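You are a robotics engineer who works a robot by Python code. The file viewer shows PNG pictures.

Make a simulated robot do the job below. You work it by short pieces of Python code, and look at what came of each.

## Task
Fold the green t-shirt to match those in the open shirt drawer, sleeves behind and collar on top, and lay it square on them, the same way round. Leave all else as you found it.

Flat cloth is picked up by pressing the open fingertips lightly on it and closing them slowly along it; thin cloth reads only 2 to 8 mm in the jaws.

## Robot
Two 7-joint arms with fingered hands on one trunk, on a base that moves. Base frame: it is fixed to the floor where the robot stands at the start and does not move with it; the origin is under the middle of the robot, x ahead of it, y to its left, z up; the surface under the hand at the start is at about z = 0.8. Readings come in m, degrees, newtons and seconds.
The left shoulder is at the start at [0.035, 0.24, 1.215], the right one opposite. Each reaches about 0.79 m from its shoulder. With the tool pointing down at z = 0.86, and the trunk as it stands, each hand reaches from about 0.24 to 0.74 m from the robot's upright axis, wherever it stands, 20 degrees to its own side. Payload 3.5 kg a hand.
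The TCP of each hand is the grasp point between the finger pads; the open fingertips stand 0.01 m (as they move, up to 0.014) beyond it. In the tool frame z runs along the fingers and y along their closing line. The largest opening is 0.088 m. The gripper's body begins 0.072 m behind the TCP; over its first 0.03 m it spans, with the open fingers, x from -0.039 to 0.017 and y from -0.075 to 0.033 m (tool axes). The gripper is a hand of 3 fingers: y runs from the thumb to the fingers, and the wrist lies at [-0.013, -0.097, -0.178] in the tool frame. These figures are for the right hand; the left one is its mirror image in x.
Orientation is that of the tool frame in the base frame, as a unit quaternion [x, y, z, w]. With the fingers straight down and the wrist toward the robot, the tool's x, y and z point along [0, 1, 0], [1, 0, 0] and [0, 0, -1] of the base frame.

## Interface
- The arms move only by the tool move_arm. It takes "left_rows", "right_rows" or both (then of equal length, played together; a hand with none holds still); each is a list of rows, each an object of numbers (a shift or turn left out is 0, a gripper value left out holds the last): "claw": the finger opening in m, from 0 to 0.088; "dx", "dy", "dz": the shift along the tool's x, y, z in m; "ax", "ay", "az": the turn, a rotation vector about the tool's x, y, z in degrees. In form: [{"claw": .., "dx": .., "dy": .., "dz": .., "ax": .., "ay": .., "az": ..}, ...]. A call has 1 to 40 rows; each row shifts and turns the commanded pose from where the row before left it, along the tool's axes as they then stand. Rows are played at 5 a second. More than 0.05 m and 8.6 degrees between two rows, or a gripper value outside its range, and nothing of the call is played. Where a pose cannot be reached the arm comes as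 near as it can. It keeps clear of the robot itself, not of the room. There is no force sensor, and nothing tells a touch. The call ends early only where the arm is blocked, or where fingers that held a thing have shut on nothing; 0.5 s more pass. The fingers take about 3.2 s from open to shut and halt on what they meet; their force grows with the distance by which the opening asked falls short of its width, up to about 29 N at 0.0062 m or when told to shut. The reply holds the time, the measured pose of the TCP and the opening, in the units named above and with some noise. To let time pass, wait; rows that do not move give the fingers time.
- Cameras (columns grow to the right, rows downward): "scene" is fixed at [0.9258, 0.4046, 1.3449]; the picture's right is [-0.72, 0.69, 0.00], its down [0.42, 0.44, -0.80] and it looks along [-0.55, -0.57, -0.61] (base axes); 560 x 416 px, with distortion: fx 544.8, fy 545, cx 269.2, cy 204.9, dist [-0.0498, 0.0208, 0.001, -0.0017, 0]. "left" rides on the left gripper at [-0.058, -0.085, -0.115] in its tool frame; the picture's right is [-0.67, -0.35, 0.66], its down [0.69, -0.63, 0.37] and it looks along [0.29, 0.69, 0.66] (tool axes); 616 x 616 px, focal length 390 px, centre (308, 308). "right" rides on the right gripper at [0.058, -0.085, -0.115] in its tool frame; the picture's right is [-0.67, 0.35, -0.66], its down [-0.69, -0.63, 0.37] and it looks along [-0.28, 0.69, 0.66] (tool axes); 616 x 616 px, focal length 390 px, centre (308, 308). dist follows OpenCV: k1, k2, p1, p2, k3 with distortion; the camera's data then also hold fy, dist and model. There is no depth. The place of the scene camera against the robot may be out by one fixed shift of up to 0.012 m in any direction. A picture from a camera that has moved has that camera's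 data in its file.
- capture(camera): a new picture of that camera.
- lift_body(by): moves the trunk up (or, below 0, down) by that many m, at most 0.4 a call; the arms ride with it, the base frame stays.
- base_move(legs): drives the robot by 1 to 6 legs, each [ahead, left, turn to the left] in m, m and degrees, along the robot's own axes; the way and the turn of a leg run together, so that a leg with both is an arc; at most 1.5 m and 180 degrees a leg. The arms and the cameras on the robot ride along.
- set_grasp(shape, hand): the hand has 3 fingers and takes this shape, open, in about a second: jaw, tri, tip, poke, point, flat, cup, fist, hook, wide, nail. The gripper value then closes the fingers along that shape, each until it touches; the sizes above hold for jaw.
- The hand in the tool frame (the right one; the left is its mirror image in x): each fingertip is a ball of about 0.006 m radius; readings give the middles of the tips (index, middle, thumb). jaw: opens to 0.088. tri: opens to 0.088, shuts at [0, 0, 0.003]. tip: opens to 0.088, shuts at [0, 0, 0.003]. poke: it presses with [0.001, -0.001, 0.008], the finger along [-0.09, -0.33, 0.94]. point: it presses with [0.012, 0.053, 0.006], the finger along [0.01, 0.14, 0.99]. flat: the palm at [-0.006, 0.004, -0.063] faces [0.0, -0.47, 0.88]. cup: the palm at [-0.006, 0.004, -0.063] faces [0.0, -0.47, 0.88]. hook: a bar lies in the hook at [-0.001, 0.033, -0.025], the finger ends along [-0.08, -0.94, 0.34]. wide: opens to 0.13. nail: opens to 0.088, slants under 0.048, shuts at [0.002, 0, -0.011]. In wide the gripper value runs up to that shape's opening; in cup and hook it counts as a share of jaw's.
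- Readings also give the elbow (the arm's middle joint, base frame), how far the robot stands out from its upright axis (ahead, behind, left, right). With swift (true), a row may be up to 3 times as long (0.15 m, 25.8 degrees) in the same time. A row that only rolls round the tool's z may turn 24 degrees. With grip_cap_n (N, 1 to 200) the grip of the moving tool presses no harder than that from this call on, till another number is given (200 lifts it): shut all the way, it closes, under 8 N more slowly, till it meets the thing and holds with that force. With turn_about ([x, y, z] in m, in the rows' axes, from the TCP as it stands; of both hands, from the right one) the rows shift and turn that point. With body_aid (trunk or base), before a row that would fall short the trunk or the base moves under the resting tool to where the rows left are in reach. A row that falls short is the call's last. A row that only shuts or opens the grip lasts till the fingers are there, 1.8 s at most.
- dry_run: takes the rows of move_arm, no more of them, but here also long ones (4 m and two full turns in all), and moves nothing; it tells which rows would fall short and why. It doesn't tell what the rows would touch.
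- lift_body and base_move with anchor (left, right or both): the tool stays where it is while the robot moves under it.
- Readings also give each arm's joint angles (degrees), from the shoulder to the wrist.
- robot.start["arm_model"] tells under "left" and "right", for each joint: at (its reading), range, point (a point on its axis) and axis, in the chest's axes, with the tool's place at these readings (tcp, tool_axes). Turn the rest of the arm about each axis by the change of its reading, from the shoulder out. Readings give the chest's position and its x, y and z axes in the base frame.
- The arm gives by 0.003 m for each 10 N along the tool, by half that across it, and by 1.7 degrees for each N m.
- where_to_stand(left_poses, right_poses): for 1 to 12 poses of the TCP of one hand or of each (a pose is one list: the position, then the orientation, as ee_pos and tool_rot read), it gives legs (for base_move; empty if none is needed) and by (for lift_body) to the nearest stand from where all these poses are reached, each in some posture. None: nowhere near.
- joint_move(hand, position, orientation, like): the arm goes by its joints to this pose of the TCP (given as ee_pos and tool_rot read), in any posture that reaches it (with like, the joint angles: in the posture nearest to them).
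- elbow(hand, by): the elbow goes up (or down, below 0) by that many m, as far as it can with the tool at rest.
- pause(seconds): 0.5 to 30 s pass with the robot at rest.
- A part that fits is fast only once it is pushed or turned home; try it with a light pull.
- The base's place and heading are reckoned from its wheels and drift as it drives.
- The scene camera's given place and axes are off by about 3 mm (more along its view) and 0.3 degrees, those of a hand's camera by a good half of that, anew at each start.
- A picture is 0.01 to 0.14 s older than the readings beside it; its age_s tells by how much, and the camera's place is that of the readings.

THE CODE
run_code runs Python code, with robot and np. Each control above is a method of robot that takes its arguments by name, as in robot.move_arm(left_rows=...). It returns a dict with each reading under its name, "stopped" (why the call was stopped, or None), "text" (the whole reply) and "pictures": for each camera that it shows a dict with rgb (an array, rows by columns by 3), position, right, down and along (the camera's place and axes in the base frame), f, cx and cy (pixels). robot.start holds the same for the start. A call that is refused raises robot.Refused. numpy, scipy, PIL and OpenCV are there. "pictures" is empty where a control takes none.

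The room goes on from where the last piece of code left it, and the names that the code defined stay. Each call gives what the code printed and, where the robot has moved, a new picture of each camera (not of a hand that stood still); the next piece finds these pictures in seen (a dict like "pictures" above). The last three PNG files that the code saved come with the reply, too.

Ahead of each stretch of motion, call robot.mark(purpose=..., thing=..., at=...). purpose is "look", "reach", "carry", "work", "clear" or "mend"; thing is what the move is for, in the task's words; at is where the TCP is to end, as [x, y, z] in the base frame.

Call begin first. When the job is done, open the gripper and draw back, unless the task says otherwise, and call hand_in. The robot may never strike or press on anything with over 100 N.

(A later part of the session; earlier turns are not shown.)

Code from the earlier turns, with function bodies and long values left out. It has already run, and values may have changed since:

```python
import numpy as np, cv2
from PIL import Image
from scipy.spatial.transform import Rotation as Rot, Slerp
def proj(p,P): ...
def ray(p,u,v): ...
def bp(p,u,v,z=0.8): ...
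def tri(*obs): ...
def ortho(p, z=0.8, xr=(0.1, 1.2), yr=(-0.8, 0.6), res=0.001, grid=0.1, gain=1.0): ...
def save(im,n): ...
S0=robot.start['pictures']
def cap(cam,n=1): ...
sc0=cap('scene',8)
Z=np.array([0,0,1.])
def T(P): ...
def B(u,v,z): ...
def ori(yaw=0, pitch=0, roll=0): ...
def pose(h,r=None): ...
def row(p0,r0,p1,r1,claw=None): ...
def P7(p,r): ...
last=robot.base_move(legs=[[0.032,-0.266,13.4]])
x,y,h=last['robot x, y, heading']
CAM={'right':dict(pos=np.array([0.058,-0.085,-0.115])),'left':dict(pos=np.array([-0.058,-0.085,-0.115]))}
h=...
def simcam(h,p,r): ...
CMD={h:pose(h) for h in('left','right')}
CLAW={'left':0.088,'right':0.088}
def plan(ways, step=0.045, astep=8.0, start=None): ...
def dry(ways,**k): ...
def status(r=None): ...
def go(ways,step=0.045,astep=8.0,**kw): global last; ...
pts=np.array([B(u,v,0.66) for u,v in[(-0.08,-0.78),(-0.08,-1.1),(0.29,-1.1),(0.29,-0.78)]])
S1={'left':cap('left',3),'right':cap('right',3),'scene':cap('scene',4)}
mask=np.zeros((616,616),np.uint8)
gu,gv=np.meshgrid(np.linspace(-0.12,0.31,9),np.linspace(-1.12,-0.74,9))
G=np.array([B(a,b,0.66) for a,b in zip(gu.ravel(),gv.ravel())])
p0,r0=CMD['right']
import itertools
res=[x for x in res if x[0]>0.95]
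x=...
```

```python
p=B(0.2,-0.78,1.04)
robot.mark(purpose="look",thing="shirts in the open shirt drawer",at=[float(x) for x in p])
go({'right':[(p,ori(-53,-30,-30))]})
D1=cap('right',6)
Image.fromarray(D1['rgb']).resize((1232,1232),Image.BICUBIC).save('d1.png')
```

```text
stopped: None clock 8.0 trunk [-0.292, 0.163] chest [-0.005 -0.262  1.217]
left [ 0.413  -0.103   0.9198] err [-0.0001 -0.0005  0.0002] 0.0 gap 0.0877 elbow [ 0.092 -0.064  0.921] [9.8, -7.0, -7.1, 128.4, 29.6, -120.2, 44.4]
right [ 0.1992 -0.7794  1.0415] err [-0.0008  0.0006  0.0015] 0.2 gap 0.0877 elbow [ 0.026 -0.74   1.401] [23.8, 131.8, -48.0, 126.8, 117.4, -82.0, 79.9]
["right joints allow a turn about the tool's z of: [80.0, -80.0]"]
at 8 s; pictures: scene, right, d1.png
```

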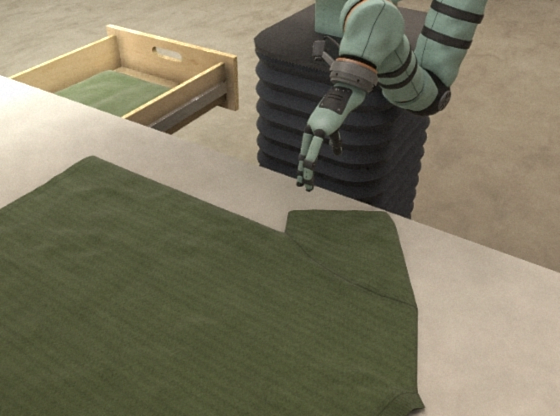

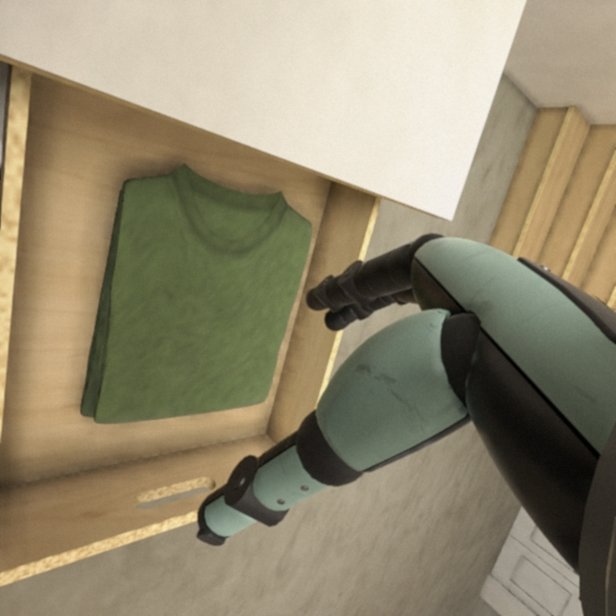

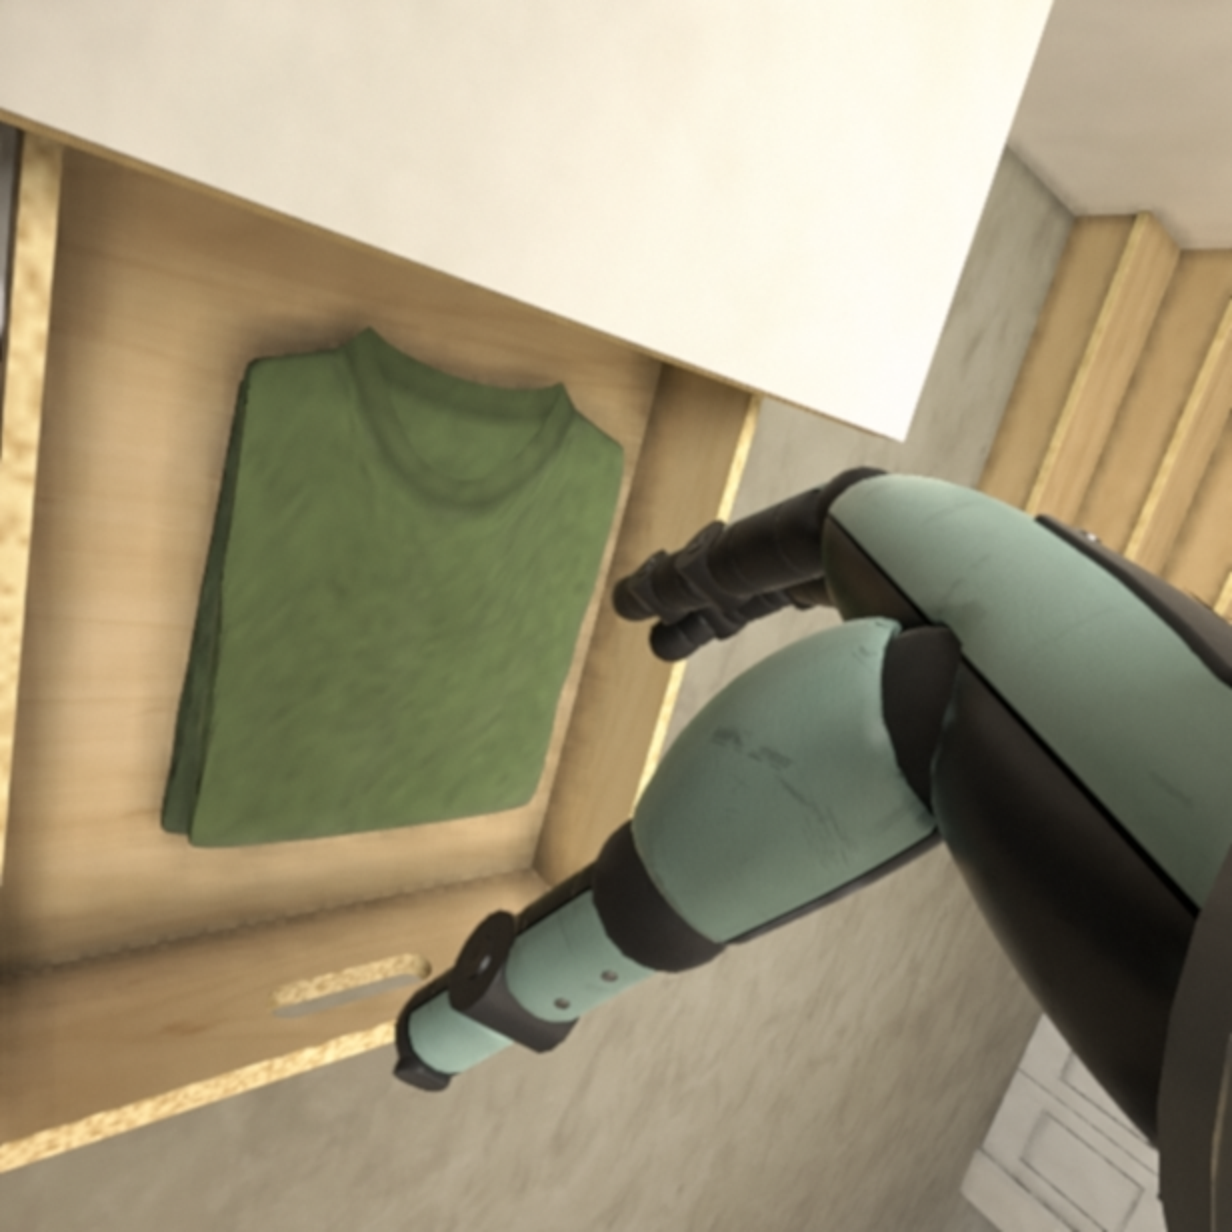

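```python
sc1=cap('scene',8)
def d2(x,y): return ((x+.5)/2-.5,(y+.5)/2-.5)
def s6(x,y): return ((x+.5)/6-.5,10+(y+.5)/6-.5)
for n,a,b in [('floor corner',s6(730,340),d2(533,868)),('stack corner',s6(655,360),d2(532,802)),('handle end',s6(915,235),d2(430,968))]:
    X,e=tri((sc1,*a),(D1,*b)); print(n,np.round(T(X),3),np.round(e,4))
def orthoT(p,z=0.8,ur=(0.2,1.15),vr=(-0.75,0.35),res=0.001,grid=0.05,gain=1.0):
    q=dict(p)
    for k in('position','right','down','along'): q[k]=T(np.array(p[k]))
    return ortho(q,z,ur,vr,res,grid,gain)
save(orthoT(D1,0.66,(-0.2,0.4),(-1.25,-0.6),0.0006),'od.png')
save(orthoT(sc1,0.66,(-0.2,0.4),(-1.25,-0.6),0.0006),'os.png')
print('table edge',[np.round(T(bp(D1,*d2(x,y),0.8)),3) for x,y in[(0,107),(450,277),(903,441),(1052,0)]])
print('table edge scene',[np.round(T(bp(sc1,x/3,y/3,0.8)),3) for x,y in[(0,225),(1679,820)]])
for z in(0.76,0.74,0.72): print(z,[np.round(T(bp(D1,*d2(x,y),z)),3) for x,y in[(62,150),(25,135),(760,397),(640,810),(0,1145),(0,1172),(390,1022)]],[np.round(T(bp(sc1,*s6(x,y),z)),3) for x,y in[(680,150),(60,405),(1335,312),(735,645),(645,90)]])
```

```text
floor corner [-0.152 -1.125  0.639] [0.0002 0.0002]
stack corner [-0.055 -1.073  0.676] [0.0005 0.0005]
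handle end [-0.149 -0.972  0.731] [0.0003 0.0003]
table edge [array([ 0.309, -0.692,  0.8  ]), array([ 0.308, -0.849,  0.8  ]), array([ 0.31, -1.24,  0.8 ]), array([ 0.615, -1.24 ,  0.8  ])]
table edge scene [array([ 0.304, -1.046,  0.8  ]), array([0.303, 0.231, 0.8  ])]
0.76 [array([ 0.308, -0.711,  0.76 ]), array([ 0.308, -0.7  ,  0.76 ]), array([ 0.31 , -1.112,  0.76 ]), array([-0.018, -1.113,  0.76 ]), array([-0.158, -0.72 ,  0.76 ]), array([-0.176, -0.721,  0.76 ]), array([-0.158, -0.93 ,  0.76 ])] [array([-0.118, -1.099,  0.76 ]), array([ 0.248, -1.102,  0.76 ]), array([-0.126, -0.691,  0.76 ]), array([ 0.251, -0.693,  0.76 ]), array([-0.173, -1.181,  0.76 ])]
0.74 [array([ 0.31 , -0.712,  0.74 ]), array([ 0.311, -0.701,  0.74 ]), array([ 0.312, -1.135,  0.74 ]), array([-0.033, -1.136,  0.74 ]), array([-0.18 , -0.722,  0.74 ]), array([-0.199, -0.723,  0.74 ]), array([-0.179, -0.942,  0.74 ])] [array([-0.156, -1.143,  0.74 ]), array([ 0.223, -1.146,  0.74 ]), array([-0.164, -0.721,  0.74 ]), array([ 0.225, -0.723,  0.74 ]), array([-0.213, -1.228,  0.74 ])]
0.72 [array([ 0.312, -0.713,  0.72 ]), array([ 0.313, -0.701,  0.72 ]), array([ 0.315, -1.157,  0.72 ]), array([-0.047, -1.158,  0.72 ]), array([-0.202, -0.724,  0.72 ]), array([-0.222, -0.725,  0.72 ]), array([-0.201, -0.955,  0.72 ])] [array([-0.194, -1.186,  0.72 ]), array([ 0.197, -1.189,  0.72 ]), array([-0.202, -0.751,  0.72 ]), array([ 0.2  , -0.752,  0.72 ]), array([-0.253, -1.274,  0.72 ])]
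at 8 s; pictures: od.png, os.png
```

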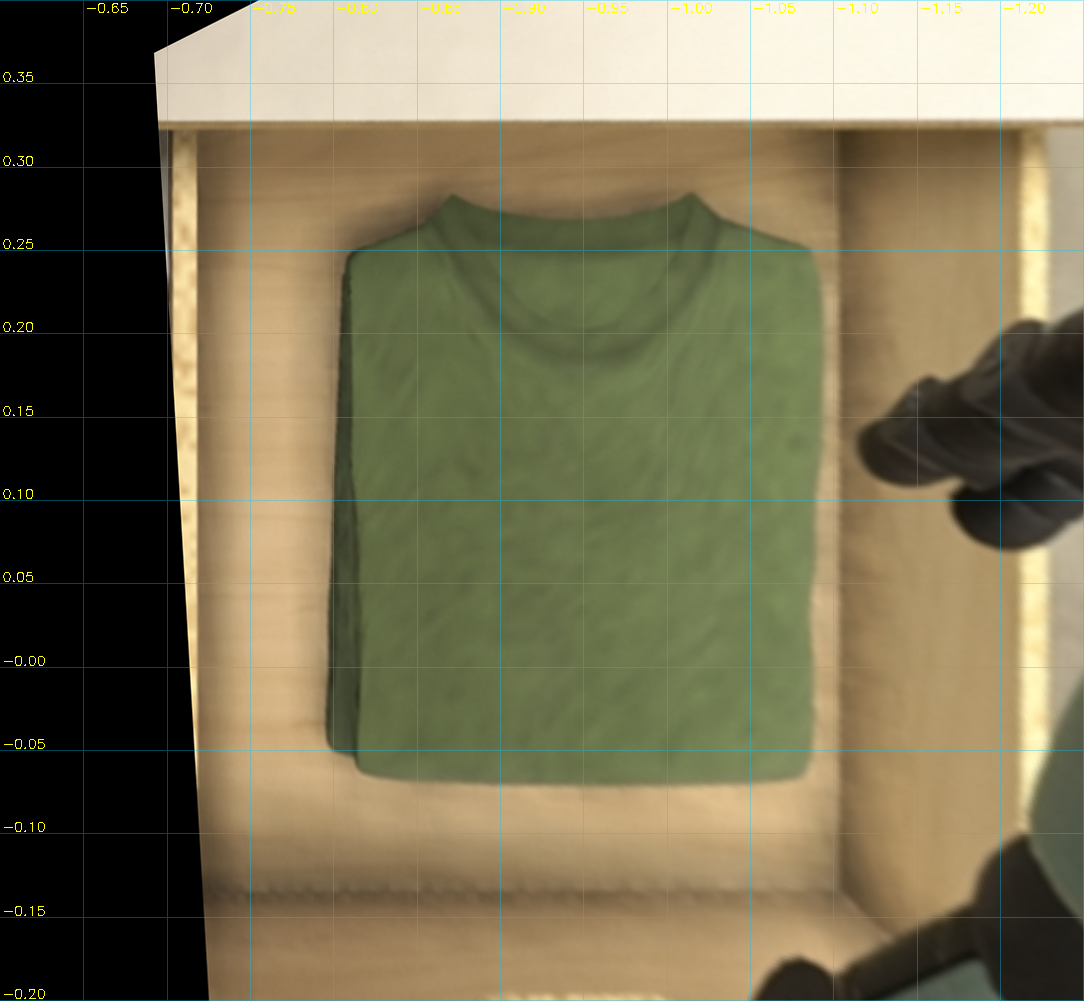

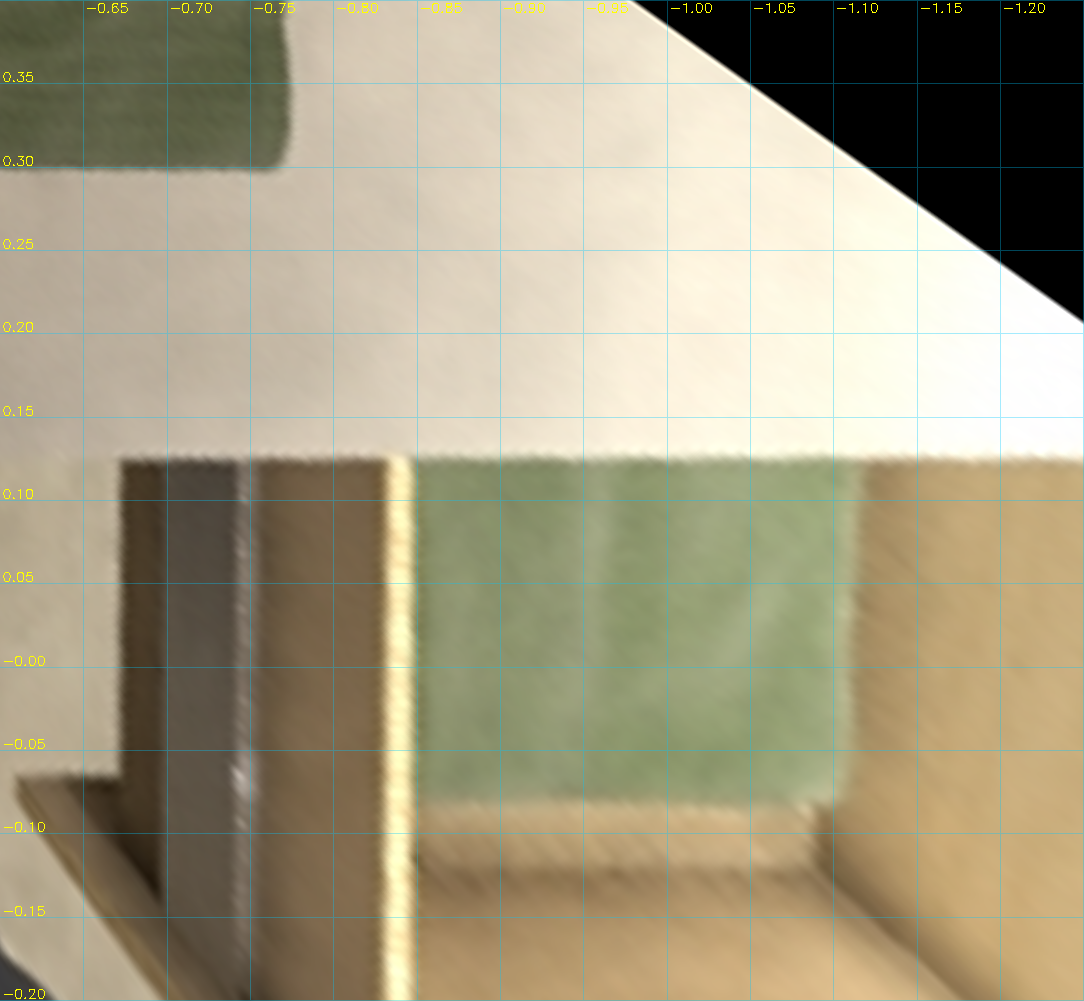

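```python
def outline(p,z,ur,vr,res=0.001):
    im=orthoT(p,z,ur,vr,res,0).astype(float)
    g=(im[...,1]>im[...,0]*1.0+1)&(im[...,1]>im[...,2]*1.25)
    return cv2.morphologyEx(g.astype(np.uint8),cv2.MORPH_OPEN,np.ones((3,3)))
ur,vr=(0.25,1.15),(-0.65,0.25)
im=orthoT(sc1,0.803,ur,vr,gain=1.2)
for p,c in[(S0['left'],(255,0,0)),(S0['right'],(255,0,255)),(S1['left'],(0,0,255)),(S1['right'],(0,255,255))]:
    cs,_=cv2.findContours(outline(p,0.803,ur,vr),cv2.RETR_EXTERNAL,cv2.CHAIN_APPROX_NONE)
    cv2.drawContours(im,[c_ for c_ in cs if len(c_)>200],-1,c,1)
save(cv2.resize(im,None,fx=1.5,fy=1.5,interpolation=cv2.INTER_CUBIC),'cmp.png')
s=0.13
pl,rl=CMD['left']
seq=[B(0.33+s,-0.05,0.81),B(0.11+s,-0.05,0.83),B(0.2+s,-0.05,0.97),B(0.35+s,-0.05,1.0),B(0.5+s,-0.05,0.93),B(0.565+s,-0.05,0.83)]
rows=[];pp,rp=pl,rl
for q in seq: rows.append(row(pp,rp,q,ori())); pp,rp=q,ori()
print(robot.dry_run(left_rows=rows)['text'])
for u,pit in [(0.80,0),(0.83,0),(0.86,0),(0.83,15),(0.86,15),(0.86,30)]:
    print(u,pit,robot.dry_run(left_rows=[row(pl,rl,B(u,-0.05,0.812),ori(0,pit))])['text'].split('\n')[0])
```

```text
left hand would fall short: row 3, 4 (row 3: the arm would meet the robot's body; short by 0.159 m and 0.0 degrees; another posture of the arm reaches the last pose; with body_aid the robot looks for a place from which the rows are in reach)
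left fingertips at the last pose, as now bent (base frame): [[0.735, 0.12, 0.83], [0.733, 0.134, 0.829], [0.638, 0.102, 0.831]]
0.8 0 left hand would fall short: row 1 (row 1: the arm is stretched; short by 0.101 m and 0.0 degrees; the last pose is in reach with the trunk moved by -0.25 m; with body_aid the robot looks for a place from which the rows are in reach)
0.83 0 left hand would fall short: row 1 (row 1: the arm is stretched; short by 0.129 m and 0.0 degrees; the last pose is in reach with the trunk moved by -0.25 m; with body_aid the robot looks for a place from which the rows are in reach)
0.86 0 left hand would fall short: row 1 (row 1: the arm is stretched; short by 0.158 m and 0.0 degrees; no clear posture reaches the last pose from here; it does with the base 0.2 m ahead and 0.0 to the left and the trunk moved by -0.15; with body_aid the robot looks for a place from which the rows are in reach)
0.83 15 left hand would fall short: row 1 (row 1: the arm is stretched; short by 0.107 m and 3.0 degrees; the last pose is in reach with the trunk moved by -0.25 m; with body_aid the robot looks for a place from which the rows are in reach)
0.86 15 left hand would fall short: row 1 (row 1: the arm is stretched; short by 0.136 m and 4.0 degrees; the last pose is in reach with the trunk moved by -0.2 m; with body_aid the robot looks for a place from which the rows are in reach)
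0.86 30 left hand would fall short: row 1 (row 1: the arm is stretched; short by 0.122 m and 8.0 degrees; the last pose is in reach with the trunk moved by -0.25 m; with body_aid the robot looks for a place from which the rows are in reach)
at 8 s; pictures: scene, cmp.png
```

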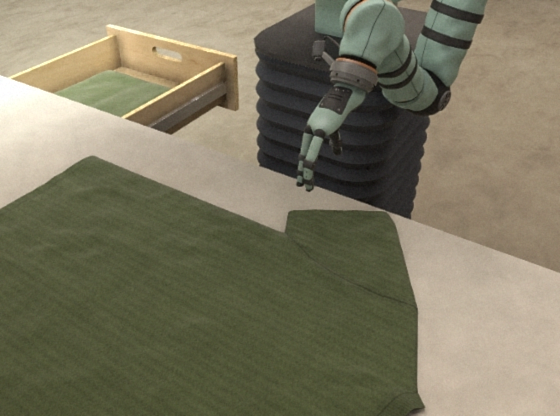

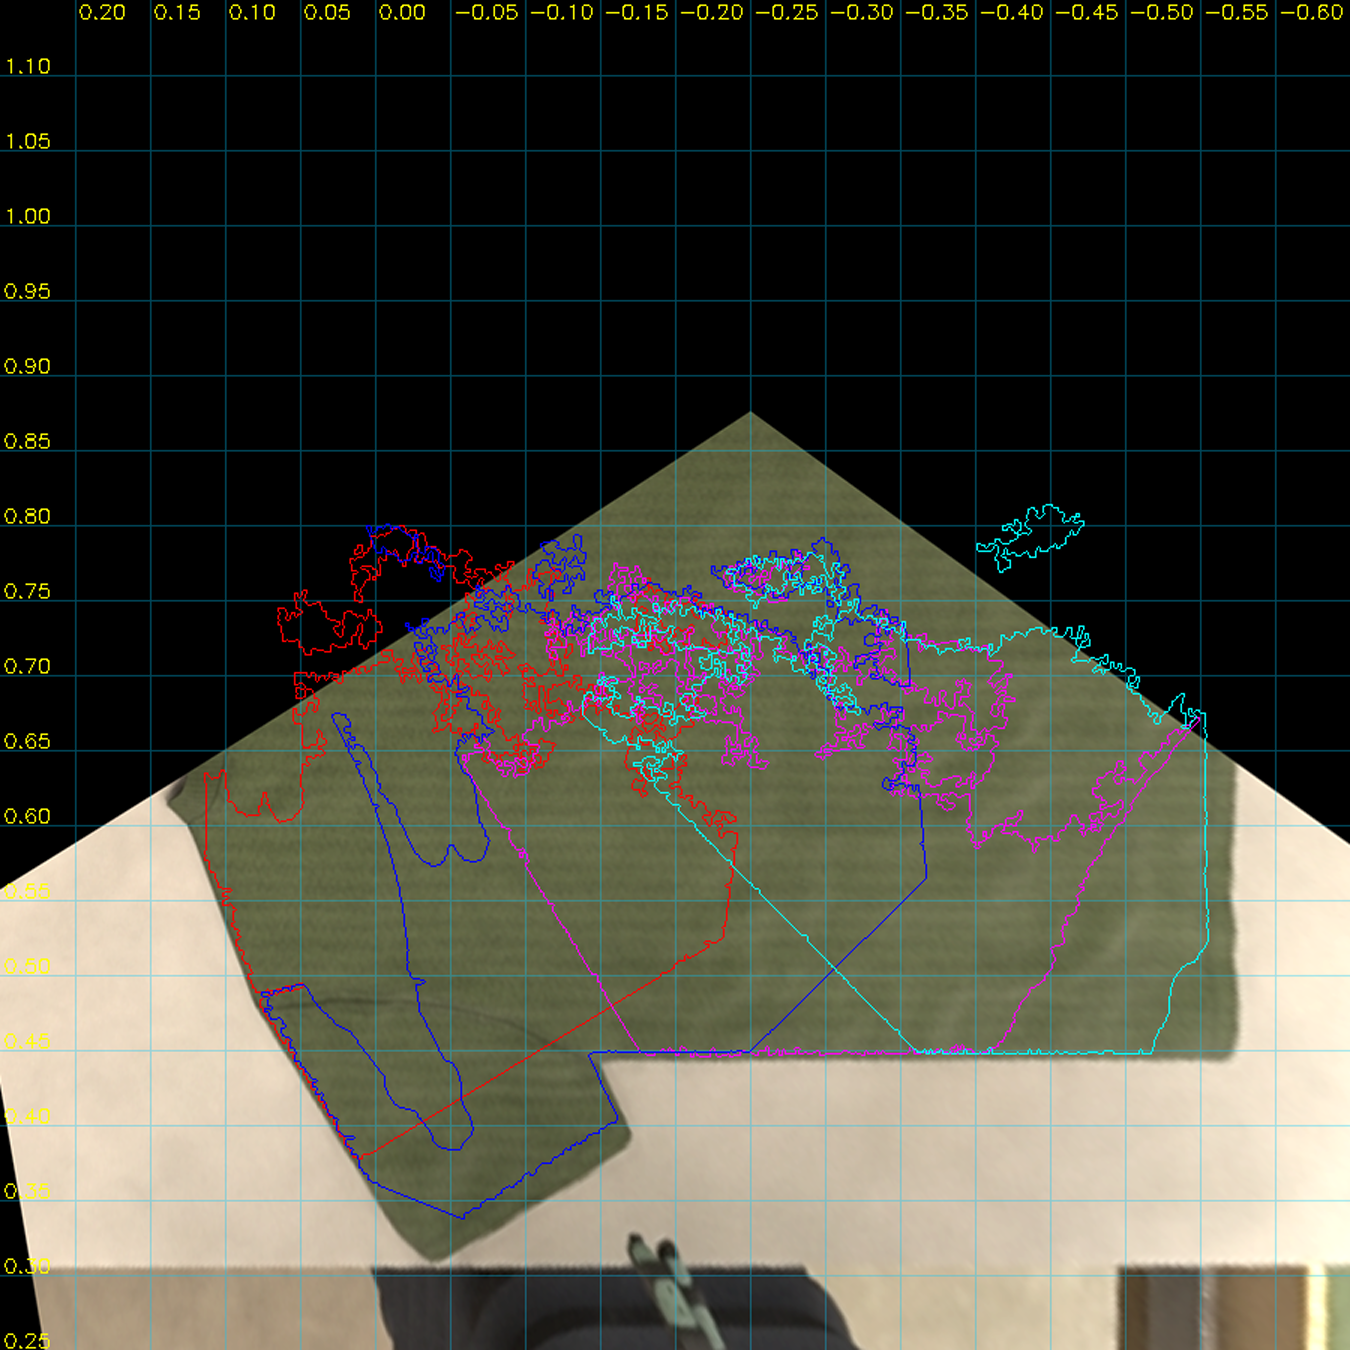

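```python
def tips(r,h):
    p,q=pose(h,r); return p+q.apply(np.array(r[h+'_fingertips']))
def crop(p,c,w=40,s=10,marks=(),gain=1.5):
    x0,y0=int(c[0]-w),int(c[1]-w)
    im=np.array(Image.fromarray(p['rgb']).crop((x0,y0,x0+2*w,y0+2*w)).resize((2*w*s,2*w*s),Image.BICUBIC)).astype(float)
    im=np.clip(im*gain,0,255).astype(np.uint8)
    for m in marks:
        cv2.circle(im,(int((m[0]-x0+.5)*s),int((m[1]-y0+.5)*s)),int(m[2]*s),(255,0,0),1)
    cv2.putText(im,f'{x0},{y0} x{s}',(5,20),0,0.6,(255,255,0),2)
    return im
def tipmarks(p,r,h):
    t=tips(r,h); uv=proj(p,t); d=np.linalg.norm(t-p['position'],axis=1)
    return np.c_[uv,0.006*p['f']/d]
ims=[]
for p,r,h in[(sc0,robot.start,'left'),(sc0,robot.start,'right'),(sc1,last,'left')]:
    m=tipmarks(p,r,h); print(np.round(m,1)); ims.append(crop(p,m[:,:2].mean(0)+[8,-5],40,8,m))
save(np.hstack(ims),'tips.png')
```

```text
[[404.9 234.2   4.8]
 [413.9 240.3   4.8]
 [451.1 201.8   4.4]]
[[197.7 108.9   4. ]
 [190.7 106.2   4. ]
 [246.6  86.5   3.8]]
[[303.8 185.9   4.4]
 [312.3 189.9   4.5]
 [340.  154.4   4. ]]
at 8 s; pictures: tips.png
```

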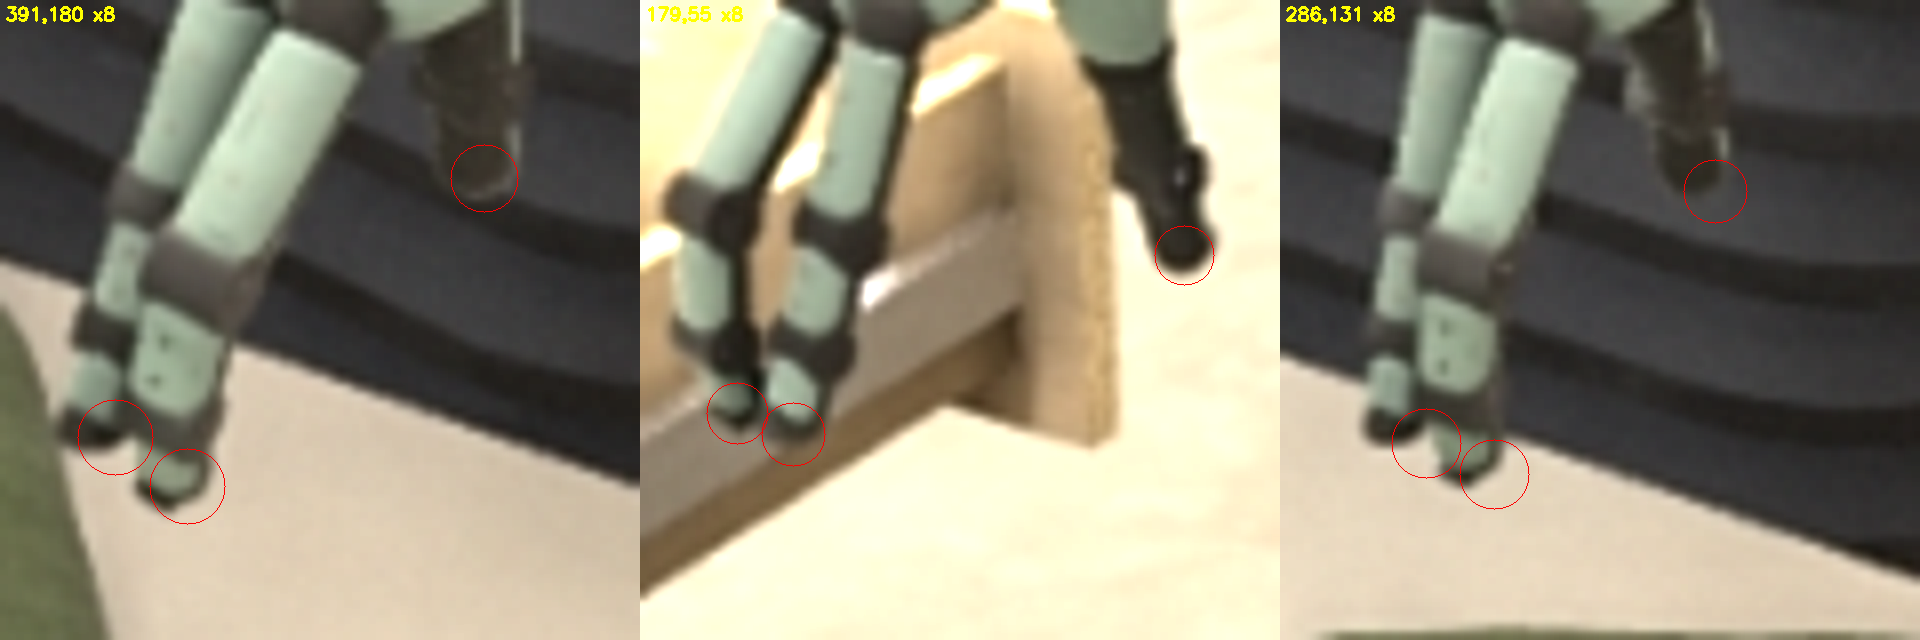

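```python
ims=[crop(sc1,(287,222),30,10,gain=1.5),crop(S1['left'],(530,375),50,6,gain=2),crop(S1['left'],(470,345),50,6,gain=2)]
ims2=[crop(sc1,(93,162),30,10,gain=1.2),crop(S0['right'],(385,480),50,6,gain=1.5),crop(S0['left'],(378,400),50,6,gain=2)]
save(np.vstack([np.hstack(ims),np.hstack(ims2)]),'c.png')
```

```text
at 8 s; pictures: c.png
```

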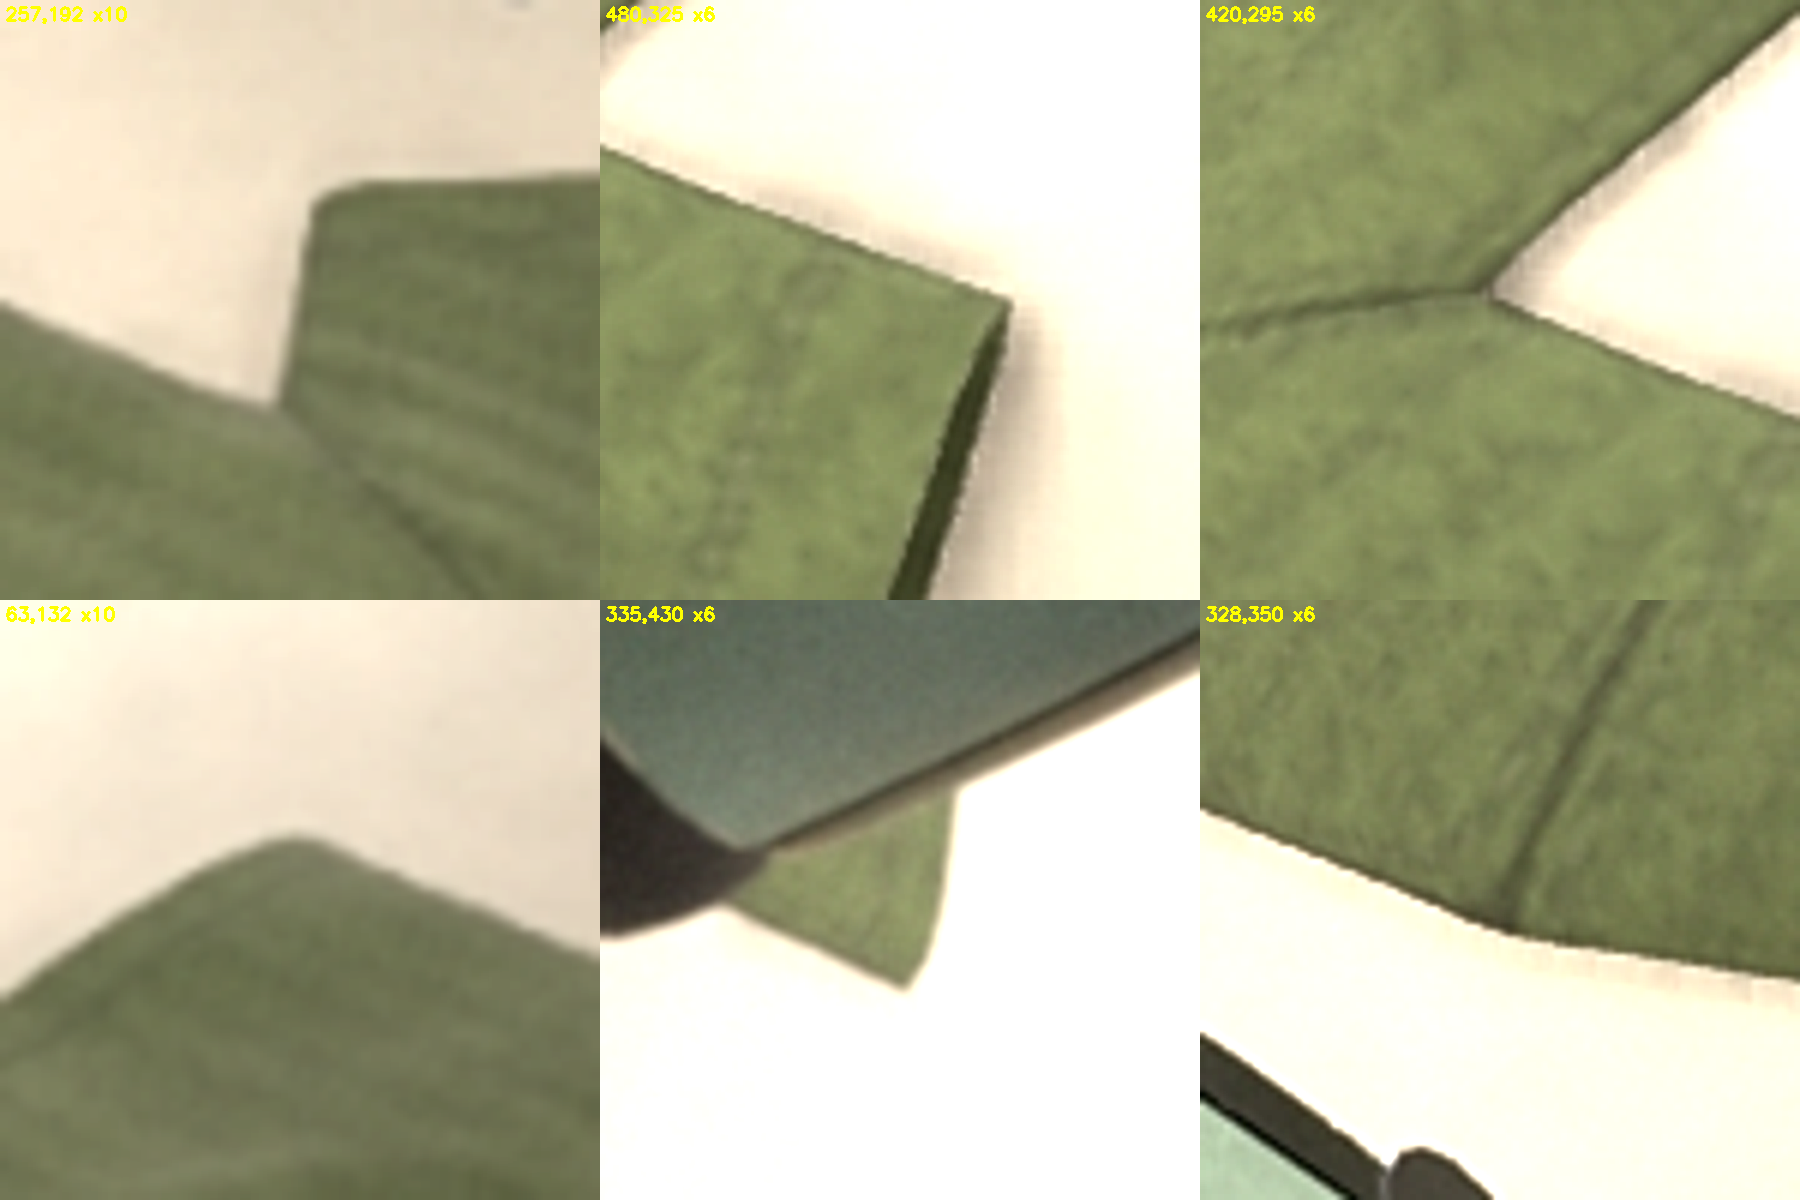

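```python
def cp(x0,y0,s,x,y): return (x0+x/s-.5,y0+y/s-.5)
def shifted(p,du,dv):
    q=dict(p); q['cx']=p['cx']+du; q['cy']=p['cy']+dv; return q
s0c=shifted(sc0,-1.0,-1.7); s1c=shifted(sc1,-3.7,-2.5)
for n,o in [('sleeve low',[(s1c,*cp(257,192,10,313,208)),(S1['left'],*cp(480,325,6,412,300))]),
 ('armpit',[(s1c,*cp(257,192,10,277,408)),(S1['left'],*cp(420,295,6,292,293))]),
 ('hem',[(s0c,*cp(63,132,10,310,237)),(S0['right'],*cp(335,430,6,307,390))]),
 ('shoulder',[(s0c,417.2,308),(S0['left'],*cp(328,350,6,312,332))])]:
    X,e=tri(*o); print(n,np.round(T(X),4),np.round(e,4))
print('tip',T(bp(s1c,386,211,0.808)), 'edge',T(bp(s1c,1679/3,820/3,0.8)),T(bp(s1c,0,75,0.8)))
dry({'left':[(B(0.37,-0.06,0.90),ori(),0.06),(B(0.352,-0.040,0.85),ori(),0.05)],'right':[(B(0.42,-0.58,0.93),ori(-10,-5,-5),0.06),(B(0.48,-0.53,0.85),ori(),0.05)]})
```

```text
sleeve low [ 0.4019 -0.1618  0.806 ] [0.0019 0.0019]
armpit [ 0.4449 -0.1427  0.8038] [0.002 0.002]
hem [ 0.4468 -0.5585  0.8027] [0.0012 0.0012]
shoulder [0.4824 0.0811 0.8038] [0.0011 0.0011]
tip [ 0.31605858 -0.0279752   0.808     ] edge [0.30580967 0.23624288 0.8       ] [ 0.30856286 -1.0247443   0.8       ]
{'left': 11, 'right': 11}
every row is in reach
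at 8 s; pictures: scene
```

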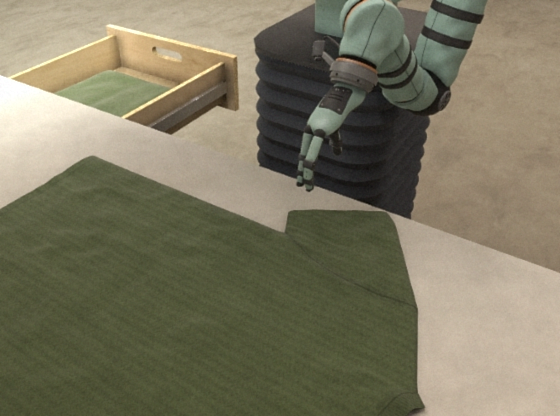

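```python
robot.mark(purpose="reach",thing="green t-shirt: near sleeve and hem corner",at=[float(x) for x in B(0.354,-0.038,0.81)])
go({'left':[(B(0.37,-0.06,0.89),ori(),0.06),(B(0.354,-0.038,0.84),ori(),0.048)],'right':[(B(0.42,-0.58,0.92),ori(-10,-5,-5),0.06),(B(0.484,-0.53,0.84),ori(),0.048)]})
for h in('left','right'): print(last[h+'_fingertips'],np.round(T(tips(last,h)),4))
```

```text
stopped: None clock 11.2 trunk [-0.292, 0.163] chest [-0.005 -0.261  1.216]
left [ 0.3534 -0.038   0.8409] err [-0.0006 -0.      0.0009] 0.2 gap 0.0476 elbow [-0.     0.068  0.928] [-7.7, 18.3, -12.8, 131.1, 32.1, -95.5, 49.1]
right [ 0.4835 -0.5293  0.8418] err [-0.0005  0.0007  0.0018] 0.2 gap 0.0477 elbow [ 0.174 -0.73   1.07 ] [31.2, 57.2, -46.3, 106.6, 47.7, -70.2, 75.8]
["left joints allow a turn about the tool's z of: [300.0, -40.0]", "right joints allow a turn about the tool's z of: [130.0, -270.0]"]
[[-0.0049, 0.0296, 0.0033], [0.0095, 0.0319, 0.0037], [0.0005, -0.0302, 0.003]] [[ 0.383  -0.0429  0.8376]
 [ 0.3853 -0.0285  0.8372]
 [ 0.3232 -0.0376  0.8379]]
[[0.0054, 0.0294, 0.0024], [-0.0096, 0.0299, 0.003], [0.0002, -0.0307, 0.0032]] [[ 0.5129 -0.5238  0.8393]
 [ 0.5134 -0.5388  0.8387]
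 [ 0.4528 -0.5292  0.8387]]
at 11 s; pictures: scene, right, left
```

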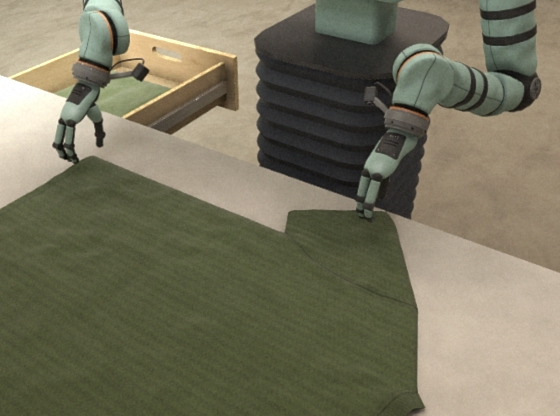

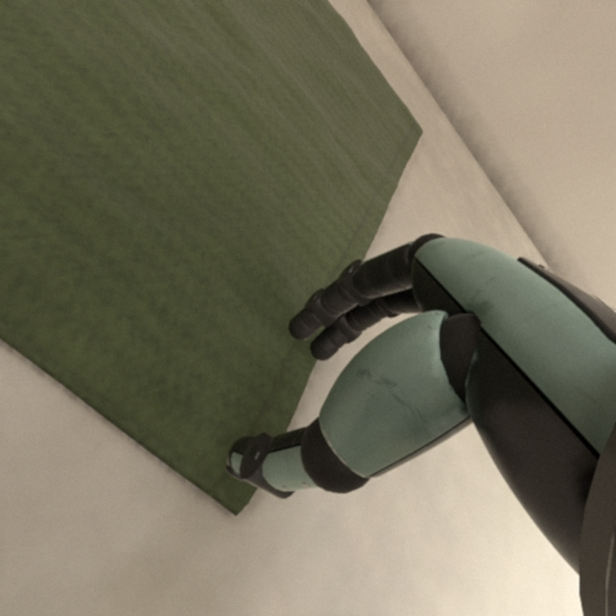

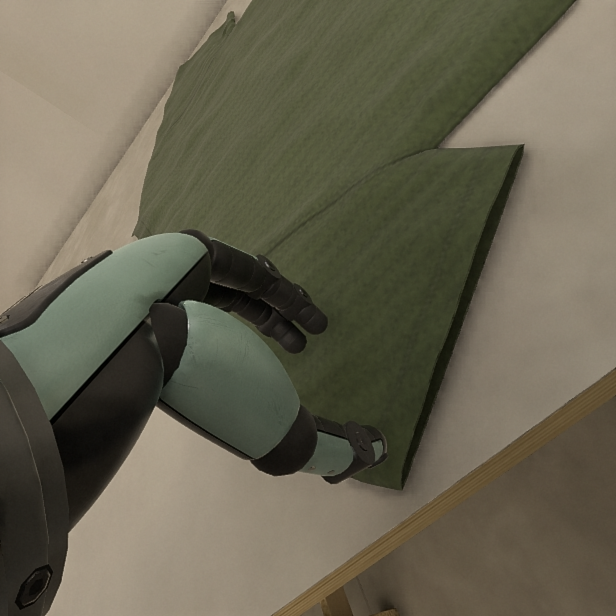

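```python
S2={'left':cap('left',3),'right':cap('right',3),'scene':cap('scene',4)}
for n,o in [('sleeve low',[(S2['left'],523.3,144.6),(S1['left'],*cp(480,325,6,412,300))]),
 ('armpit',[(S2['left'],438.5,148.8),(S1['left'],*cp(420,295,6,292,293))]),
 ('hem',[(S2['right'],236,515),(S0['right'],*cp(335,430,6,307,390))]),
 ('far hem',[(S2['right'],422.5,131),(S1['right'],378.5,218),(S0['right'],405,208)])]:
    X,e=tri(*o); print(n,np.round(T(X),4),np.round(e,4))
print('tip',T(bp(S2['left'],402,489,0.804)),'hem',T(bp(S2['right'],236,515,0.804)))
print('edge',[np.round(T(bp(S2['left'],x,y,0.8)),4) for x,y in[(615,368),(272,615)]])
print('under',[np.round(T(bp(S2['left'],x,y,0.0)),3) for x,y in[(355,585),(365,615),(615,400),(615,615),(390,610)]])
def draw(im,P,ur,vr,res,c=(255,0,0),r=0.006):
    for q in np.atleast_2d(P): cv2.circle(im,(int((vr[1]-q[1])/res),int((ur[1]-q[0])/res)),int(r/res),c,1)
a=orthoT(S2['left'],0.806,(0.25,0.55),(-0.2,0.1),0.0005,gain=1.8); draw(a,T(tips(last,'left')),(0.25,0.55),(-0.2,0.1),0.0005)
b=orthoT(S2['right'],0.806,(0.35,0.65),(-0.65,-0.35),0.0005,gain=1.4); draw(b,T(tips(last,'right')),(0.35,0.65),(-0.65,-0.35),0.0005)
save(np.hstack([a[:600,:600],b[:600,:600]]),'h.png')
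Image.fromarray(np.clip(S2['left']['rgb'][350:,250:]*2.5,0,255).astype(np.uint8)).resize((1098,798),Image.BICUBIC).save('under.png')
```

```text
sleeve low [ 0.4046 -0.1633  0.801 ] [0.0004 0.0004]
armpit [ 0.4489 -0.1439  0.7979] [0.0001 0.0001]
hem [ 0.4451 -0.5527  0.806 ] [0.0001 0.0001]
far hem [ 0.9295 -0.5522  0.8095] [0.0019 0.0027 0.0019]
tip [ 0.31689865 -0.02860924  0.804     ] hem [ 0.4457738  -0.55380097  0.804     ]
edge [array([ 0.309 , -0.1142,  0.8   ]), array([0.3083, 0.0597, 0.8   ])]
under [array([0.461, 0.568, 0.   ]), array([0.4  , 0.571, 0.   ]), array([ 0.472, -0.156, -0.   ]), array([0.217, 0.099, 0.   ]), array([0.383, 0.503, 0.   ])]
at 11 s; pictures: h.png, under.png
```

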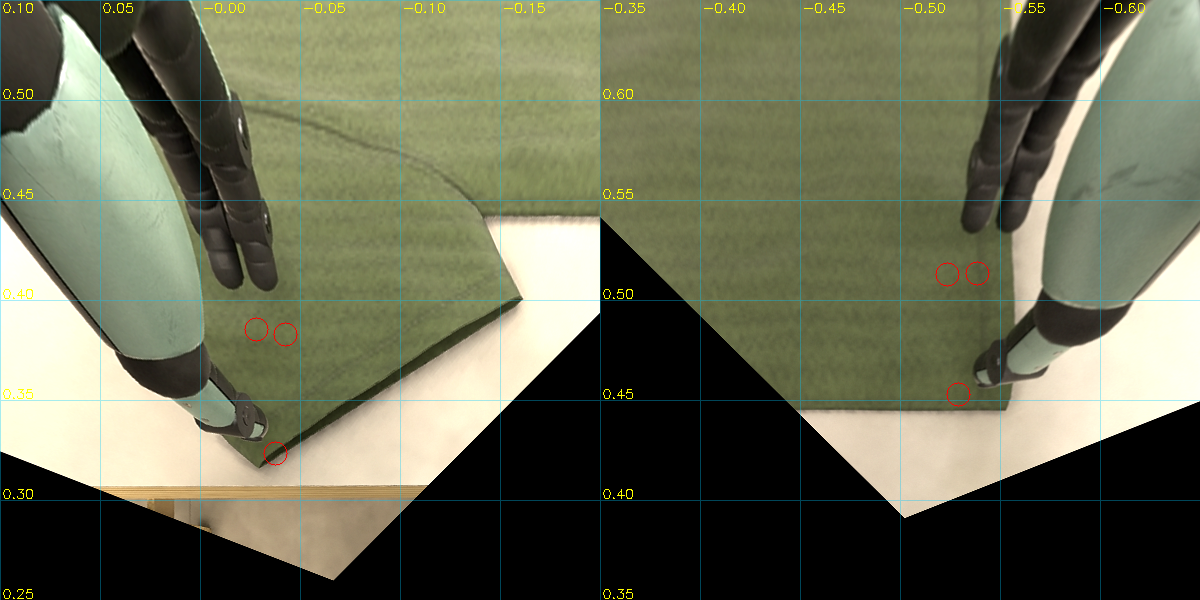

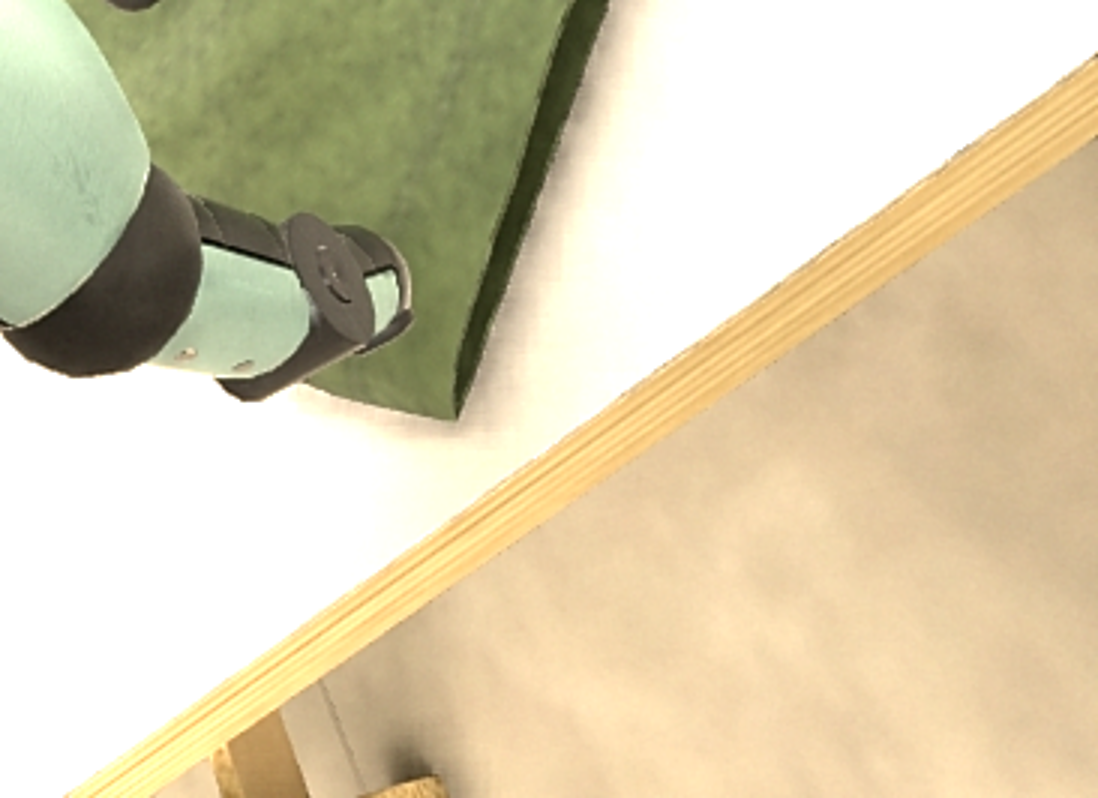

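```python
go({'left':[(B(0.361,-0.032,0.82),ori()),(B(0.361,-0.032,0.8095),ori())],'right':[(B(0.487,-0.528,0.82),ori()),(B(0.487,-0.528,0.8088),ori())]},step=[0.02,0.005])
for h in('left','right'): print(last[h+'_fingertips'],np.round(T(tips(last,h)),4))
```

```text
stopped: None clock 12.5 trunk [-0.292, 0.163] chest [-0.005 -0.261  1.216]
left [ 0.3606 -0.0316  0.8115] err [-0.0004  0.0004  0.002 ] 0.2 gap 0.0477 elbow [-0.001  0.075  0.931] [-8.0, 19.9, -13.6, 125.2, 29.0, -86.8, 46.8]
right [ 0.4865 -0.5282  0.8111] err [-0.0005 -0.0002  0.0023] 0.2 gap 0.0476 elbow [ 0.173 -0.719  1.054] [30.1, 53.9, -47.6, 101.5, 43.1, -65.9, 74.0]
["left joints allow a turn about the tool's z of: [300.0, -40.0]", "right joints allow a turn about the tool's z of: [130.0, -40.0]"]
[[-0.0049, 0.0296, 0.0033], [0.0093, 0.0296, 0.003], [-0.0004, -0.0314, 0.0022]] [[ 0.3902 -0.0364  0.8082]
 [ 0.3902 -0.0222  0.8085]
 [ 0.3292 -0.032   0.8093]]
[[0.0054, 0.0294, 0.0024], [-0.0096, 0.0299, 0.003], [-0.0003, -0.0307, 0.0028]] [[ 0.5159 -0.5227  0.8086]
 [ 0.5165 -0.5377  0.808 ]
 [ 0.4558 -0.5286  0.8084]]
at 13 s; pictures: scene, right, left
```

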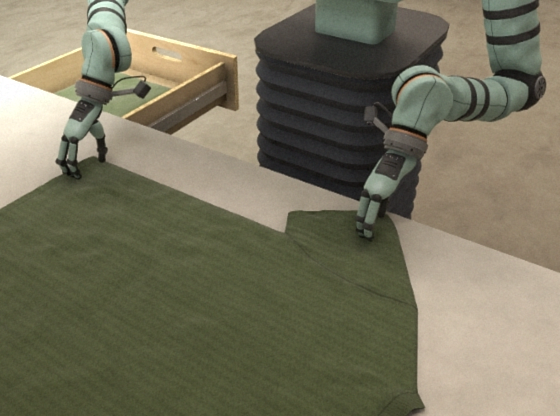

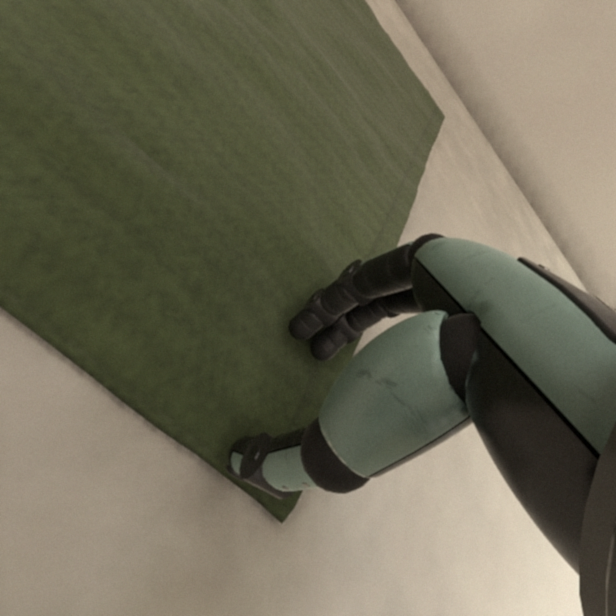

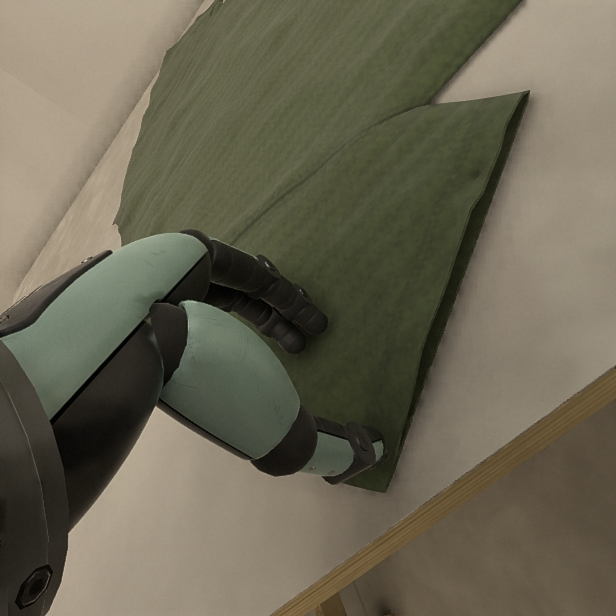

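```python
def closeways(hs,c0,dz=-0.0015,n=None,shift=None):
    n=n or int(round(c0/0.004)); w={}
    for h in hs:
        p,r=CMD[h]; s=np.zeros(3) if shift is None else shift[h]
        w[h]=[(p+Z*dz*min(1,(i+1)/2)+s*(i+1)/n,r,max(0,c0*(1-(i+1)/n))) for i in range(n)]+[(p+Z*dz+s,r,0.0)]*2
    return w
robot.mark(purpose="work",thing="green t-shirt: pinch near sleeve and hem corner",at=[float(x) for x in CMD['left'][0]])
go(closeways(('left','right'),0.048))
for h in('left','right'): print(last[h+'_fingertips'],np.round(T(tips(last,h)),4))
```

```text
stopped: None clock 18.2 trunk [-0.292, 0.163] chest [-0.006 -0.262  1.216]
left [ 0.3604 -0.0322  0.8107] err [-0.0006 -0.0002  0.0027] 0.1 gap 0.0057 elbow [-0.001  0.075  0.93 ] [-8.0, 19.8, -13.7, 125.0, 28.8, -86.5, 46.7]
right [ 0.4858 -0.5277  0.8106] err [-0.0012  0.0003  0.0033] 0.3 gap 0.0062 elbow [ 0.173 -0.719  1.054] [30.0, 53.8, -47.6, 101.5, 43.0, -65.9, 74.0]
["left joints allow a turn about the tool's z of: [300.0, -40.0]", "right joints allow a turn about the tool's z of: [130.0, -40.0]"]
[[-0.0053, 0.0091, 0.0029], [0.009, 0.0074, 0.002], [0.0004, -0.0022, 0.0003]] [[ 0.3695 -0.0375  0.8078]
 [ 0.3678 -0.0232  0.8087]
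 [ 0.3582 -0.0318  0.8104]]
[[0.0052, 0.01, 0.0024], [-0.01, 0.0094, 0.0029], [0.0014, -0.003, 0.0006]] [[ 0.4958 -0.5224  0.8082]
 [ 0.4953 -0.5376  0.8077]
 [ 0.4828 -0.5263  0.81  ]]
at 18 s; pictures: scene, right, left
```

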